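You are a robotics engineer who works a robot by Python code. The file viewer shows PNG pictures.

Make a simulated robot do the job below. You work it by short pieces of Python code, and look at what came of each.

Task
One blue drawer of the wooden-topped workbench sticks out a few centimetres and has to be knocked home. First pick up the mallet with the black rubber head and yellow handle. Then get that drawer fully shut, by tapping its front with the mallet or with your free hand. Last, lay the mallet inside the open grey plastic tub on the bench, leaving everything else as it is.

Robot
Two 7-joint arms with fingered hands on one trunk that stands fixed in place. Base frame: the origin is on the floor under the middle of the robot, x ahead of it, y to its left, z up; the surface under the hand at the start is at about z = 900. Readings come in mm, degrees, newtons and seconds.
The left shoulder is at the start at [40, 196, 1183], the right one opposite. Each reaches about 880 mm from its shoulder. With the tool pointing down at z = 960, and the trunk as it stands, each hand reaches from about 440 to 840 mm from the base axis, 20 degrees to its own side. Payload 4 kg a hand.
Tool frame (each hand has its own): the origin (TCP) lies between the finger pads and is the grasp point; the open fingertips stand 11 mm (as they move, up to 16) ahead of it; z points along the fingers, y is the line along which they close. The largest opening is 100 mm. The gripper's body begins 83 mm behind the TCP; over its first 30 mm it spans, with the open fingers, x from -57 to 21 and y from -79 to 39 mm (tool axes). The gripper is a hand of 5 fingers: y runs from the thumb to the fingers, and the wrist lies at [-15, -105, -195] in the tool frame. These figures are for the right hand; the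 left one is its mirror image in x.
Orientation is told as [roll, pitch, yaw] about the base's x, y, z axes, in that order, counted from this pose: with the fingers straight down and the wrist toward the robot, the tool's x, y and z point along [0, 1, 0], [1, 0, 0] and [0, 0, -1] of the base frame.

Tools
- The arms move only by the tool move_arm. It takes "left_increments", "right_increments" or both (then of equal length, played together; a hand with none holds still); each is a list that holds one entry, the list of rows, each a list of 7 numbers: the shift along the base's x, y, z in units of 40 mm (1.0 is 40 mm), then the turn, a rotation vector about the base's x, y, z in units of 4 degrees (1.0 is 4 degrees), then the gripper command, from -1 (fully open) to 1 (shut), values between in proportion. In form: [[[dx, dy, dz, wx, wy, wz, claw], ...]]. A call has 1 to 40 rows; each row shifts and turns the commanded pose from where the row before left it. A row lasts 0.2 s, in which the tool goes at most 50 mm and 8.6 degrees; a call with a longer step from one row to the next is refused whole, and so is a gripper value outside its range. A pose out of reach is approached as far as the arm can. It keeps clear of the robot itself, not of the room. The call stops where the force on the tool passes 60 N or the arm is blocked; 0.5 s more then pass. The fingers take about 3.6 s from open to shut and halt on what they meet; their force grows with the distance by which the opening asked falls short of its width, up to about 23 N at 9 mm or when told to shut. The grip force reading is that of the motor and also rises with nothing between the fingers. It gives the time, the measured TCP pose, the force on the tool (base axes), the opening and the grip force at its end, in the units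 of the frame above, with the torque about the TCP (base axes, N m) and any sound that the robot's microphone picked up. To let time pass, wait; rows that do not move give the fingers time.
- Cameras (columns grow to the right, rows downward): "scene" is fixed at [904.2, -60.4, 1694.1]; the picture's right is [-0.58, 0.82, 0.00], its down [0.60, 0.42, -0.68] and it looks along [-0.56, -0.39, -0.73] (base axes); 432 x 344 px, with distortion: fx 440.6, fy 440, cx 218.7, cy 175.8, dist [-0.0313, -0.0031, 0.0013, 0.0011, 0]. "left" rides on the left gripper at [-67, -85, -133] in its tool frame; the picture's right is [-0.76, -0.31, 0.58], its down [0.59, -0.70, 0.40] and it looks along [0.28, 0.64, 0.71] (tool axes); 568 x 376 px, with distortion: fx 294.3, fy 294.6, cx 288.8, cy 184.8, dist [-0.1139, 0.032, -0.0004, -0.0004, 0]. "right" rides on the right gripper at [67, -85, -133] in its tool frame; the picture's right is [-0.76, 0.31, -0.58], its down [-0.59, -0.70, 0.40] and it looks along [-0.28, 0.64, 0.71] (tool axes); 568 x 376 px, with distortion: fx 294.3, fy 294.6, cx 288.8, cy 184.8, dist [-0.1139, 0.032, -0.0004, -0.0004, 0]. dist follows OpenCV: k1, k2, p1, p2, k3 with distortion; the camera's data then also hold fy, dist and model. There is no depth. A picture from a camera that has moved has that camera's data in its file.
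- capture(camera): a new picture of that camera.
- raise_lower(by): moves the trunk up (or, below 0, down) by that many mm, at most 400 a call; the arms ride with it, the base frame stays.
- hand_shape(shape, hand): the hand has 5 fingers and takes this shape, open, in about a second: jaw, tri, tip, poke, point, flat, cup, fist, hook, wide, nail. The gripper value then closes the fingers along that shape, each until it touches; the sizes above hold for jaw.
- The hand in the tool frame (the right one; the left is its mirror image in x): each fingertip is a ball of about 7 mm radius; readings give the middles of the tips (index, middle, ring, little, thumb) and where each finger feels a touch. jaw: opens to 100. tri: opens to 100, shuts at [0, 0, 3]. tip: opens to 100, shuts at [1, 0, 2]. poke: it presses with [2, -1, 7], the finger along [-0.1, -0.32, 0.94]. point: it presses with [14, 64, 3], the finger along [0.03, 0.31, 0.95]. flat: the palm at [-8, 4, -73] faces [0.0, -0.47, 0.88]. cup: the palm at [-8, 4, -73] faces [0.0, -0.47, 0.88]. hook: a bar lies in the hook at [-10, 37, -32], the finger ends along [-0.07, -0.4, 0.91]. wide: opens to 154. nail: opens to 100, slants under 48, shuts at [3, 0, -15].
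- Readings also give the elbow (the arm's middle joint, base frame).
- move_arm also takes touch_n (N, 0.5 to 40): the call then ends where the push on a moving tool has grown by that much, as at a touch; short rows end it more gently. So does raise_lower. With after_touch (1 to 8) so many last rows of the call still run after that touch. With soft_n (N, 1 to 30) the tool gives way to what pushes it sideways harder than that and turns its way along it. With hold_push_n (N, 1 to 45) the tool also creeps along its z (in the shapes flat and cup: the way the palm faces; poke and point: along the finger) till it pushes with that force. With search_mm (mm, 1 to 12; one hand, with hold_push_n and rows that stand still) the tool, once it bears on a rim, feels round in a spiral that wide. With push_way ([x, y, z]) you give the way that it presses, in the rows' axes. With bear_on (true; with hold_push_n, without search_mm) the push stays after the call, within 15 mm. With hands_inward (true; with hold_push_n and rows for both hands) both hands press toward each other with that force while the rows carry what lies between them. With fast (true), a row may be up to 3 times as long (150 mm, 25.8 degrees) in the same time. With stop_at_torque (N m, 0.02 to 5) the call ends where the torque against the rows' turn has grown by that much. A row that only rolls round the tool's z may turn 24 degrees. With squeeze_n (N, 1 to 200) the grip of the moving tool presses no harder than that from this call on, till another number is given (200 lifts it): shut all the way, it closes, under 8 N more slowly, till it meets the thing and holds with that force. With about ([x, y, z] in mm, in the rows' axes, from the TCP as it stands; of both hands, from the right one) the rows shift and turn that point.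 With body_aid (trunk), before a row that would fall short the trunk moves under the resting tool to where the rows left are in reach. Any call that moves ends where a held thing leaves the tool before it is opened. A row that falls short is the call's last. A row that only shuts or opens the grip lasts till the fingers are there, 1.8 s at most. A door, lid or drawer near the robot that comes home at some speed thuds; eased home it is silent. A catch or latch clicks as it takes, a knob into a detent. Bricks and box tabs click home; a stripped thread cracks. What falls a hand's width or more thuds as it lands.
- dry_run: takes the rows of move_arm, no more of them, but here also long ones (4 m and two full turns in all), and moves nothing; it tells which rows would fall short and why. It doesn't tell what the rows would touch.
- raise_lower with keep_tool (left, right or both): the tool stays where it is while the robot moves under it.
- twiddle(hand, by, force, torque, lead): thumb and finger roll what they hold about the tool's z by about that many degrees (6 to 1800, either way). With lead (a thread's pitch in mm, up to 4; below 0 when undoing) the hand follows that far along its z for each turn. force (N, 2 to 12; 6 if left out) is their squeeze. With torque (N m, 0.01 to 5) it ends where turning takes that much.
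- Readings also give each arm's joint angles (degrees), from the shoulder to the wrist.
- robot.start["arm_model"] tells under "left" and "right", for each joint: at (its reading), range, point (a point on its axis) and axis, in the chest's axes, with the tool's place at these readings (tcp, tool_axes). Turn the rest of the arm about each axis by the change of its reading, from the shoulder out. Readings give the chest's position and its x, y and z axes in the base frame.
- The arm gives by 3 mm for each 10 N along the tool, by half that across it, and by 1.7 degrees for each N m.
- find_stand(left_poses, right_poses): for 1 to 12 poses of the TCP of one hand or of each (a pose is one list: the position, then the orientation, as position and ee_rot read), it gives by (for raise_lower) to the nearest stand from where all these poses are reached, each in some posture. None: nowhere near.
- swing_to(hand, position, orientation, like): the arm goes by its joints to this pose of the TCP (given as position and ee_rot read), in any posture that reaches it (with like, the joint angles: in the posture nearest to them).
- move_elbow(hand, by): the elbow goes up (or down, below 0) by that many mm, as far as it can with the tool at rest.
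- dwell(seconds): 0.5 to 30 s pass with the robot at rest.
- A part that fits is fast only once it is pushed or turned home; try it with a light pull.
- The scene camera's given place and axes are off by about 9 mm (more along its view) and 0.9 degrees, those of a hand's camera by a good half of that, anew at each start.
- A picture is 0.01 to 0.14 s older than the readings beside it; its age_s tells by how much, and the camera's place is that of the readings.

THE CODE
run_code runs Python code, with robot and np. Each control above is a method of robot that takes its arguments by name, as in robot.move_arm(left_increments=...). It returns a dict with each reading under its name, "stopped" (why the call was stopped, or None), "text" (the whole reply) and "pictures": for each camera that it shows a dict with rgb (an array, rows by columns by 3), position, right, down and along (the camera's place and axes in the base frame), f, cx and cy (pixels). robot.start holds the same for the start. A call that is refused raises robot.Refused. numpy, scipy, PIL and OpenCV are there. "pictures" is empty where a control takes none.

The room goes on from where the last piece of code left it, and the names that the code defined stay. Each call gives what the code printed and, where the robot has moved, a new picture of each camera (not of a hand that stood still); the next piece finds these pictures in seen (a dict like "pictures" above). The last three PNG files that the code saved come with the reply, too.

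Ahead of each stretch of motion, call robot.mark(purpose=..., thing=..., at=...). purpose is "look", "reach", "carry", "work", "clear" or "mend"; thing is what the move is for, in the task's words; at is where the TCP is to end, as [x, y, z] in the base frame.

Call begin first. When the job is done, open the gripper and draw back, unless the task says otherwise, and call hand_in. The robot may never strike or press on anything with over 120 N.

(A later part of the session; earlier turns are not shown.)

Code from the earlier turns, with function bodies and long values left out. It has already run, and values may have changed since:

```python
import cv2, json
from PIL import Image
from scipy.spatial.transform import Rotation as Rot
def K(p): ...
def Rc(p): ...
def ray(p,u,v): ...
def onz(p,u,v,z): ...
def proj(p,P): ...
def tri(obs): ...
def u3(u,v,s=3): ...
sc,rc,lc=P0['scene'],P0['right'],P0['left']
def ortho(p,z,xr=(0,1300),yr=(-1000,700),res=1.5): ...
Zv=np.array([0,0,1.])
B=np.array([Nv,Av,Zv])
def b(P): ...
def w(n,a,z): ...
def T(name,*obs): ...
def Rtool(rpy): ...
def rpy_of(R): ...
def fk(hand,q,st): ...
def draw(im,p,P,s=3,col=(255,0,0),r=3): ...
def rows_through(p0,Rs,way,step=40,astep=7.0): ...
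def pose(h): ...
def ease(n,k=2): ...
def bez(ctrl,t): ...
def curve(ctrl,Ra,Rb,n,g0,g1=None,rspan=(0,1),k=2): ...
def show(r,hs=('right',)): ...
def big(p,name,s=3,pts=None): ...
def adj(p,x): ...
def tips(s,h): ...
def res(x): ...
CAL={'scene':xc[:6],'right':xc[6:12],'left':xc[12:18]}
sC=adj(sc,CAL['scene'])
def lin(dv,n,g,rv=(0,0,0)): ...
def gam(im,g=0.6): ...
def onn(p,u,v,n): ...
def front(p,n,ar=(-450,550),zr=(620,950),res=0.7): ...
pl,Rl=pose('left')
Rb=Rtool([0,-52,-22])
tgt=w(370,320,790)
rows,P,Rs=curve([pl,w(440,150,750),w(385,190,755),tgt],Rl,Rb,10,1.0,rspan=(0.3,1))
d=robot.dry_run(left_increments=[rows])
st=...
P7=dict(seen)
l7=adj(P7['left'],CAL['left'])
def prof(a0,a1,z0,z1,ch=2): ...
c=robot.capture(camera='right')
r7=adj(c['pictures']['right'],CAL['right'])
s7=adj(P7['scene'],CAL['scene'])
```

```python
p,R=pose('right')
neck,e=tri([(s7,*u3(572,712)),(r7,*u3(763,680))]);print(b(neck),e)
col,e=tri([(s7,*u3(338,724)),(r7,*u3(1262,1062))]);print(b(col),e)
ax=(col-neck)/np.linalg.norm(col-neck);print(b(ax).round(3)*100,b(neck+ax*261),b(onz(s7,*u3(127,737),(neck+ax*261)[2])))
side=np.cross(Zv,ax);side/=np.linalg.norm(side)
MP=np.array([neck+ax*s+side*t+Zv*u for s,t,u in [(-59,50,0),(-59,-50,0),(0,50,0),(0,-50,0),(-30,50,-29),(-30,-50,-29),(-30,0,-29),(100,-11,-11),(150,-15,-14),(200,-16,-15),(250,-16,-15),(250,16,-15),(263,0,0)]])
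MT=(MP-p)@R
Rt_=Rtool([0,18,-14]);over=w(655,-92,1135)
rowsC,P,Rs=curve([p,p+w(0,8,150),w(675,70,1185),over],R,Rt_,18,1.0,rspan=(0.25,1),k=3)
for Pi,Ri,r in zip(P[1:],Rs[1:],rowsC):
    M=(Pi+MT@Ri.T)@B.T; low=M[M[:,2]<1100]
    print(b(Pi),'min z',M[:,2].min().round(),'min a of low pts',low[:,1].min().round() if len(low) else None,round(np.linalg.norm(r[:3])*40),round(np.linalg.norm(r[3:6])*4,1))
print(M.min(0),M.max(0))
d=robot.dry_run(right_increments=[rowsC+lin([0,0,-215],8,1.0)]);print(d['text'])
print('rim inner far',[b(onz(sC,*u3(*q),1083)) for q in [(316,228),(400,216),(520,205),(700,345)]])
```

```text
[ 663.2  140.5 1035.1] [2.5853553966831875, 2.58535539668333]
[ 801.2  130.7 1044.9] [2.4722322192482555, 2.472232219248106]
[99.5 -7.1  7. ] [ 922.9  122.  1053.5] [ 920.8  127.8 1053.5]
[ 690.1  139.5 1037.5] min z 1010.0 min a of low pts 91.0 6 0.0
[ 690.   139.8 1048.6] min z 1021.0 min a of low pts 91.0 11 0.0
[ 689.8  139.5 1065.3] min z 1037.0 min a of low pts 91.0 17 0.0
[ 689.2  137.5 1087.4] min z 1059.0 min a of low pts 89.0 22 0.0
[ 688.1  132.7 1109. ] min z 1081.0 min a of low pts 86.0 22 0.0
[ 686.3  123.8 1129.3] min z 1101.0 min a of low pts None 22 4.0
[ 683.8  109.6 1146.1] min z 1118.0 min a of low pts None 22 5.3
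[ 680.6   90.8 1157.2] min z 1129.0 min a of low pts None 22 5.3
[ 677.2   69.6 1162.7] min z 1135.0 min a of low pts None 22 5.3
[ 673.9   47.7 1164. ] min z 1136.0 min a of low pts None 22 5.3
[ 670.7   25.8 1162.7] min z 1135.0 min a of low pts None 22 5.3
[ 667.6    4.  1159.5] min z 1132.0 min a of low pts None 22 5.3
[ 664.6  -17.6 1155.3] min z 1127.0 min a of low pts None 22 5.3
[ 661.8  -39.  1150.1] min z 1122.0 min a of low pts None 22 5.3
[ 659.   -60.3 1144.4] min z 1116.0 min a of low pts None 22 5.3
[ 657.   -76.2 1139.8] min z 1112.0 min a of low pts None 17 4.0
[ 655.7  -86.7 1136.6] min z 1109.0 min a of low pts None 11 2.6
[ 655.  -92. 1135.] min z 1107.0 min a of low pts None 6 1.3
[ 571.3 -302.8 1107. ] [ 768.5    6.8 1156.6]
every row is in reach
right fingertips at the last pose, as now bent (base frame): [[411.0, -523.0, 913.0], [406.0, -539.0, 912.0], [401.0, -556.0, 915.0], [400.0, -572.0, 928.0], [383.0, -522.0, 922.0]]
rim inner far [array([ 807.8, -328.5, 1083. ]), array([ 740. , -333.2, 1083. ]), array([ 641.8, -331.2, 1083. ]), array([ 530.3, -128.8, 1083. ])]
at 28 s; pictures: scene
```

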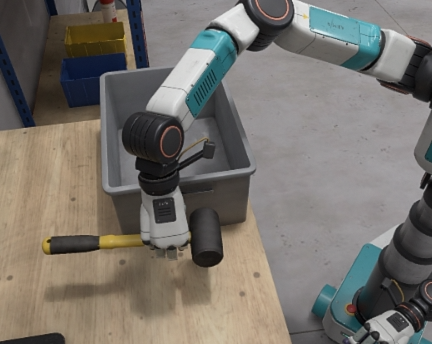

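```python
over=w(657,-95,1130)
rowsC,P,Rs=curve([p,p+w(0,8,150),w(675,70,1185),over],R,Rt_,18,1.0,rspan=(0.25,1),k=3)
robot.mark(purpose='carry',thing='mallet',at=[float(x) for x in w(657,-95,928)])
st=robot.move_arm(right_increments=[rowsC]); show(st)
print([b(x) for x in fk('right',st['right_joint angles'],st)[0]])
```

```text
stopped None clock 32.3
right bench [ 656.5  -92.7 1127.9] {'position': [398.7, -529.8, 1127.9], 'ee_rot': [-0.2, 18.0, -13.7], 'ft_force': [0.8, 0.8, -4.3], 'moment': [-0.09, 0.09, 0.07], 'grip_width': 11.2, 'finger_force': 23.3, 'shape': 'jaw', 'fingertips': [[7.0, 13.4, 3.2], [-10.6, 12.0, 3.8], [-27.0, 11.3, 1.1], [-42.5, 8.8, -11.9], [0.9, -16.6, 2.4]], 'touch': [[6.9, 10.2, -3.3], [-10.4, 7.5, 1.8], [-26.7, 6.2, -0.7], [-41.6, 3.9, -10.1], [1.0, -11.5, 1.5]], 'joint angles': [20.7, 107.1, -5.8, 95.4, 101.7, -81.5, 17.4], 'elbow': [43.4, -522.3, 1285.8], "joints allow a turn about the tool's z of": [140.0, -100.0]}
{'trunk travel left (down, up)': [-380.0, 366.0], 'chest position': [22.0, 0.3, 1183.1], 'chest axes': [[0.9976, 0.0024, -0.0696], [-0.0024, 1.0, 0.0004], [0.0696, -0.0002, 0.9976]]}
[array([ 117.8,  -58.5, 1182. ]), array([ 168.1, -108.6, 1182. ]), array([ 231.6, -184.3, 1211. ]), array([ 401.7, -340.2, 1284.4]), array([ 488.6, -285.4, 1310.4]), array([ 628.9, -126. , 1346.3]), array([ 644.4, -116.9, 1294.3]), array([ 655.8,  -93.3, 1128.3])]
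at 32 s; pictures: scene, right
```

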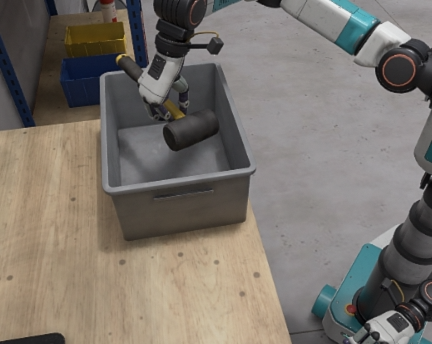

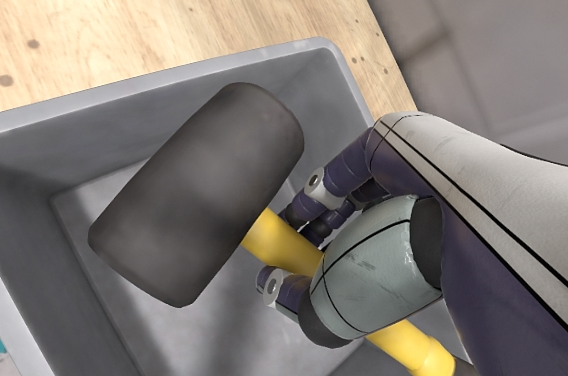

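```python
P8=dict(seen); s8=adj(P8['scene'],CAL['scene']); r8=adj(P8['right'],CAL['right'])
p,R=pose('right'); M=p+MT@R.T; print(M@B.T)
im=cv2.resize(s8['rgb'],None,fx=6,fy=6,interpolation=cv2.INTER_CUBIC)
draw(im,s8,M,6);M2=M.copy();M2[:,2]=1083;draw(im,s8,M2,6,(0,255,0));M2[:,2]=904;draw(im,s8,M2,6,(0,0,255))
Image.fromarray(im[0:1300,500:1650]).save('s1.png')
print('rim inner r8',[b(onz(r8,*q,1083)) for q in [(0,134),(150,92),(322,48),(370,125),(0,272),(50,372)]])
print('floor r8',b(onz(r8,51,196,904)))
print('rim far s8',[b(onz(s8,*q,1083)) for q in [(106,75),(130,72),(200,65),(216,64)]])
```

```text
[[ 661.6    6.1 1126.7]
 [ 572.5  -39.3 1126.5]
 [ 688.3  -46.3 1131.1]
 [ 599.2  -91.8 1130.9]
 [ 674.8  -19.7 1099.9]
 [ 585.7  -65.1 1099.7]
 [ 630.3  -42.4 1099.8]
 [ 679.2 -162.9 1127.3]
 [ 698.3 -209.2 1128. ]
 [ 720.1 -254.1 1130.6]
 [ 742.7 -298.5 1134.3]
 [ 771.2 -284.  1134.4]
 [ 762.8 -302.8 1150.3]]
rim inner r8 [array([ 549.2,   27.6, 1083. ]), array([ 633.9,   29.8, 1083. ]), array([ 792.6,   36.2, 1083. ]), array([ 809.2,  -46.5, 1083. ]), array([ 525. ,  -41.9, 1083. ]), array([ 524.8, -100. , 1083. ])]
floor r8 [530.7  24.2 904. ]
rim far s8 [array([ 805.4, -330.9, 1083. ]), array([ 747.3, -333.1, 1083. ]), array([ 574.4, -332.4, 1083. ]), array([ 534.5, -329.8, 1083. ])]
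at 32 s; pictures: s1.png
```

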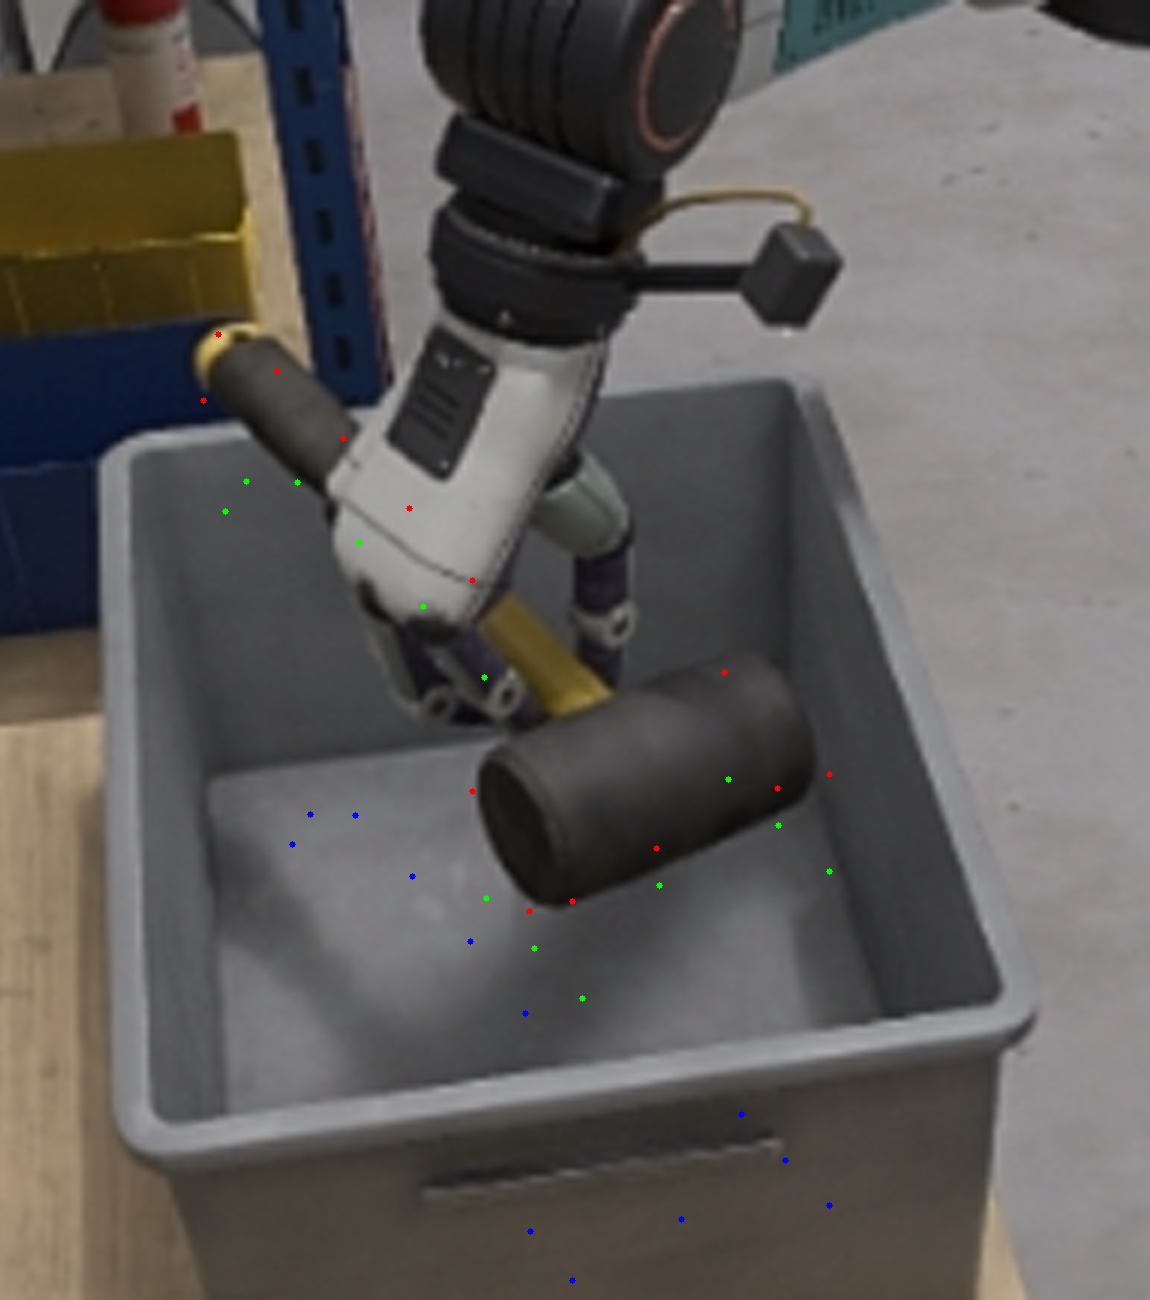

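```python
p,R=pose('right'); dh=M[-1]-p;dh[2]=0;dh/=np.linalg.norm(dh)
Rlay=Rot.from_rotvec(np.cross(Zv,dh)*4,degrees=True).as_matrix()@R
print('cam body',b(w(658,-96,928)+Rlay@[75,-104,-154]),'wrist',b(w(658,-96,928)+Rlay@[-15,-105,-195]))
rows,P,Rs=curve([p,w(658,-96,960)],R,Rlay,10,1.0)
robot.mark(purpose='carry',thing='mallet',at=[float(x) for x in w(658,-96,927)])
st=robot.move_arm(right_increments=[rows]); show(st)
L=fk('right',st['right_joint angles'],st)[0];print([b(x) for x in L])
if st['stopped'] is None and st['right_elbow'][2]>1165 and st['right_ft_force'][2]<-3:
    st=robot.move_arm(right_increments=[lin([0,0,-20],4,1.0)+lin([0,0,-22],9,1.0)],touch_n=3); show(st)
```

```text
cam body [ 580.5  -69.4 1110.9] wrist [ 638.5 -142.3 1144.2]
stopped None clock 34.9
right bench [658.2 -98.1 962.2] {'position': [396.0, -534.8, 962.2], 'ee_rot': [3.7, 17.6, -12.9], 'ft_force': [-0.5, -0.8, -4.0], 'moment': [-0.04, 0.03, -0.02], 'grip_width': 11.2, 'finger_force': 23.2, 'shape': 'jaw', 'fingertips': [[7.0, 13.4, 3.2], [-10.6, 12.0, 3.8], [-27.0, 11.3, 1.1], [-42.3, 9.5, -11.2], [0.9, -16.6, 2.4]], 'touch': [[6.9, 10.5, -5.1], [-9.7, 7.1, 0.6], [-26.9, 6.3, -1.3], [-42.1, 3.5, -9.3], [0.9, -11.9, 1.7]], 'joint angles': [29.5, 102.8, -37.5, 100.2, 97.1, -57.4, 18.0], 'elbow': [39.2, -535.2, 1244.3], "joints allow a turn about the tool's z of": [70.0, -90.0]}
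{'trunk travel left (down, up)': [-380.0, 366.0], 'chest position': [21.8, -0.5, 1183.9], 'chest axes': [[0.9976, 0.0002, -0.0686], [-0.0002, 1.0, 0.0005], [0.0686, -0.0005, 0.9976]]}
[array([ 118. ,  -59.5, 1182.8]), array([ 168.2, -109.7, 1182.8]), array([ 232.2, -187.7, 1203.3]), array([ 405.4, -351.5, 1245.4]), array([ 495.2, -298.3, 1227.4]), array([ 637.4, -144. , 1179. ]), array([ 651.4, -131.7, 1127.3]), array([658. , -98. , 962.7])]
stopped stopped in row 13 (right hand): the force on the tool changed by as much as was asked; the commanded pose now lies on the row's line, as far along as the tool got clock 38.0
right bench [656.6 -98.1 926.3] {'position': [394.9, -533.7, 926.3], 'ee_rot': [4.2, 17.7, -12.7], 'ft_force': [-0.6, 1.1, -1.8], 'moment': [0.08, 0.06, 0.07], 'grip_width': 10.6, 'finger_force': 23.4, 'shape': 'jaw', 'fingertips': [[4.2, 14.4, 2.8], [-11.2, 12.4, 4.0], [-25.8, 11.6, 0.5], [-43.2, 8.3, -11.4], [0.9, -16.6, 2.4]], 'touch': [[4.9, 11.1, -4.2], [-9.6, 6.9, 1.2], [-25.8, 6.6, -0.6], [-41.5, 3.9, -10.4], [-0.4, -12.2, 1.5]], 'joint angles': [28.0, 100.7, -40.3, 99.4, 95.2, -53.3, 18.2], 'elbow': [45.6, -536.1, 1232.2], "joints allow a turn about the tool's z of": [80.0, -100.0]}
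{'trunk travel left (down, up)': [-380.0, 367.0], 'chest position': [21.1, -0.3, 1182.9], 'chest axes': [[0.9976, 0.0001, -0.0687], [-0.0001, 1.0, 0.0002], [0.0687, -0.0002, 0.9976]], 'stopped in row 13 (right hand)': "the force on the tool changed by as much as was asked; the commanded pose now lies on the row's line, as far along as the tool got"}
at 38 s; pictures: scene, right
```

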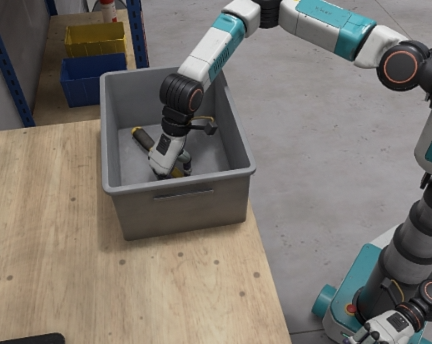

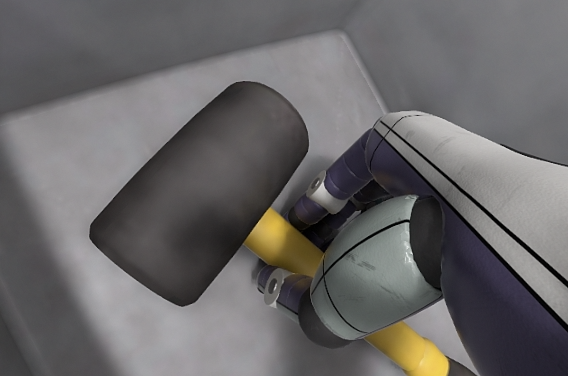

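```python
p,R=pose('right'); up=w(650,-110,1175)
robot.mark(purpose='clear',thing='mallet',at=[float(x) for x in up])
st=robot.move_arm(right_increments=[lin([0,0,0],1,0.02)]); show(st)
if st['stopped'] is None and st['right_grip_width']>38:
    rows,P,Rs=curve([p,p+[0,0,130],up],R,R,11,0.02,k=3)
    for i,r in enumerate(rows): r[6]=float(np.interp(i,[2,8],[0.02,-1]))
    st=robot.move_arm(right_increments=[rows]); show(st)
```

```text
stopped None clock 40.2
right bench [657.3 -98.7 925.5] {'position': [395.0, -534.6, 925.5], 'ee_rot': [4.0, 17.5, -13.0], 'ft_force': [-0.2, -1.4, 1.3], 'mean force': [-0.09, 0.03, -0.18], 'moment': [-0.02, -0.04, 0.0], 'grip_width': 51.2, 'finger_force': 0.1, 'shape': 'jaw', 'fingertips': [[6.1, 31.6, 3.8], [-10.9, 32.6, 3.4], [-28.7, 32.1, 1.5], [-43.0, 33.3, -13.7], [0.2, -34.1, 2.6]], 'touch': [None, [-14.9, 33.7, 11.5], None, None, None], 'joint angles': [27.9, 101.0, -40.5, 99.8, 95.0, -52.9, 18.6], 'elbow': [44.2, -538.1, 1229.9], "joints allow a turn about the tool's z of": [80.0, -100.0]}
{'trunk travel left (down, up)': [-380.0, 367.0], 'chest position': [20.9, -0.1, 1183.0], 'chest axes': [[0.9976, 0.0001, -0.0686], [-0.0001, 1.0, 0.0001], [0.0686, 0.0, 0.9976]]}
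stopped None clock 42.9
right bench [ 651.8 -109.7 1174.4] {'position': [383.3, -538.5, 1174.4], 'ee_rot': [4.0, 17.5, -12.8], 'ft_force': [0.0, 0.5, 0.1], 'moment': [0.02, -0.02, 0.01], 'grip_width': 99.8, 'finger_force': 0.0, 'shape': 'jaw', 'fingertips': [[5.7, 55.7, -0.1], [-10.8, 56.4, 4.9], [-28.2, 56.4, 0.9], [-42.9, 53.7, -20.5], [0.3, -57.7, 3.2]], 'joint angles': [22.8, 108.7, -2.9, 89.8, 107.6, -86.5, 13.5], 'elbow': [31.7, -521.3, 1294.6], "joints allow a turn about the tool's z of": [130.0, -80.0]}
{'trunk travel left (down, up)': [-380.0, 367.0], 'chest position': [21.2, -0.3, 1182.4], 'chest axes': [[0.9976, 0.0001, -0.069], [-0.0001, 1.0, 0.0002], [0.069, -0.0002, 0.9976]]}
at 43 s; pictures: scene, right
```

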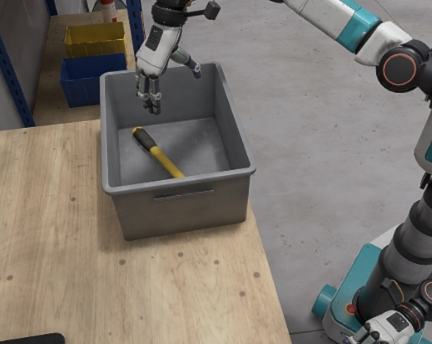

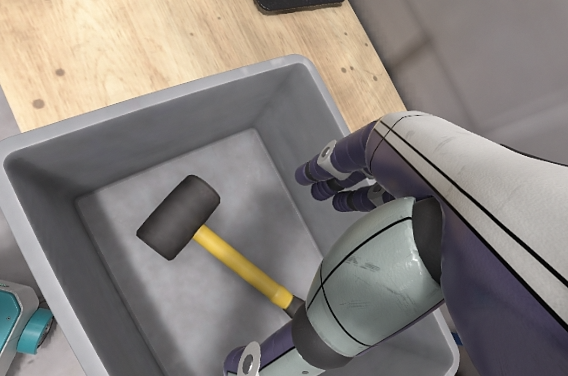

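```python
robot.mark(purpose='clear',thing='blue drawer',at=[float(x) for x in st['left_position']])
st=robot.hand_shape(shape='jaw',hand='left'); show(st,('left',))
l9=adj(robot.capture(camera='left')['pictures']['left'],CAL['left'])
Image.fromarray(front(l9,561,ar=(150,550),zr=(690,920),res=.4)).save('f1.png')
s9=robot.capture(camera='scene')['pictures']['scene']
Image.fromarray(cv2.resize(((s9['rgb'].astype(int)+sc['rgb'])//2).astype(np.uint8),None,fx=2,fy=2,interpolation=cv2.INTER_CUBIC)).save('c1.png')
```

```text
stopped None clock 43.8
left bench [373.6 319.8 789.1] {'position': [490.3, -38.0, 789.1], 'ee_rot': [-0.1, -51.7, -22.0], 'ft_force': [-0.5, 0.4, 0.0], 'moment': [0.03, 0.03, 0.01], 'grip_width': 87.7, 'finger_force': 0.0, 'shape': 'jaw', 'fingertips': [[-6.2, 46.1, 3.1], [11.5, 50.5, 5.1], [26.8, 52.1, 2.5], [44.4, 44.9, -16.6], [-3.0, -55.4, 2.2]], 'joint angles': [14.0, 25.0, -57.1, 103.6, -69.0, -34.9, 92.1], 'elbow': [112.4, 316.6, 864.2]}
{'trunk travel left (down, up)': [-380.0, 367.0], 'chest position': [21.1, -0.2, 1182.4], 'chest axes': [[0.9976, 0.0001, -0.069], [-0.0001, 1.0, 0.0001], [0.069, -0.0001, 0.9976]]}
at 44 s; pictures: scene, left, f1.png, c1.png
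```

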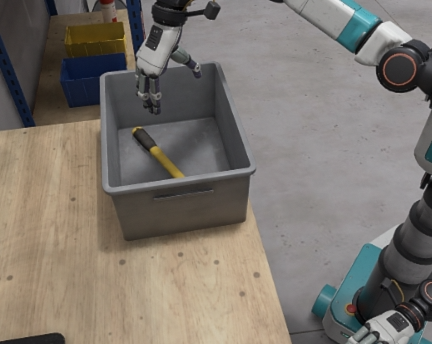

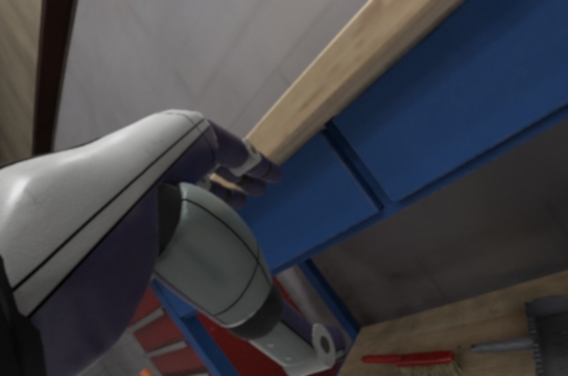

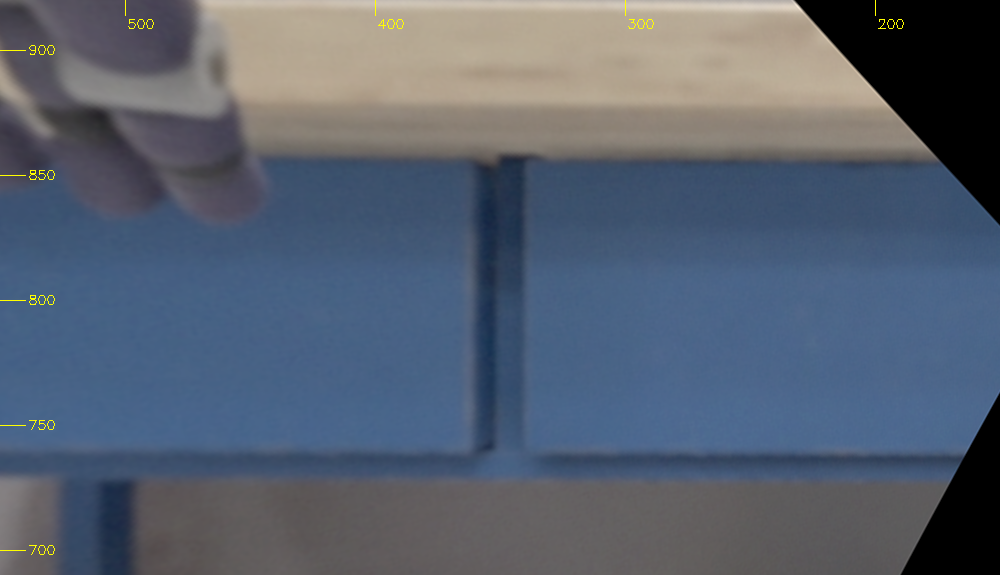

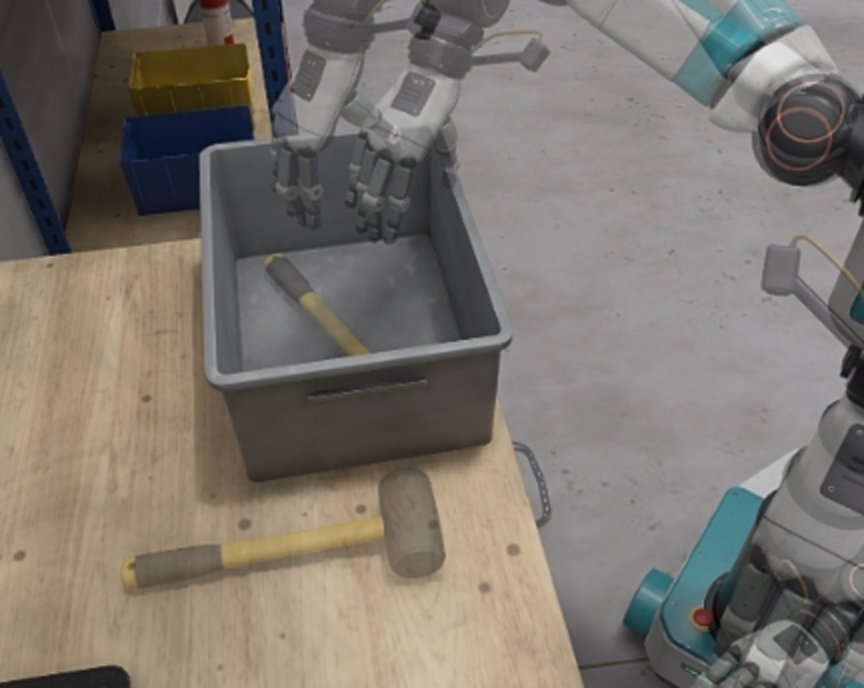

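Request:
hand_in()

```text
Handed in.
```

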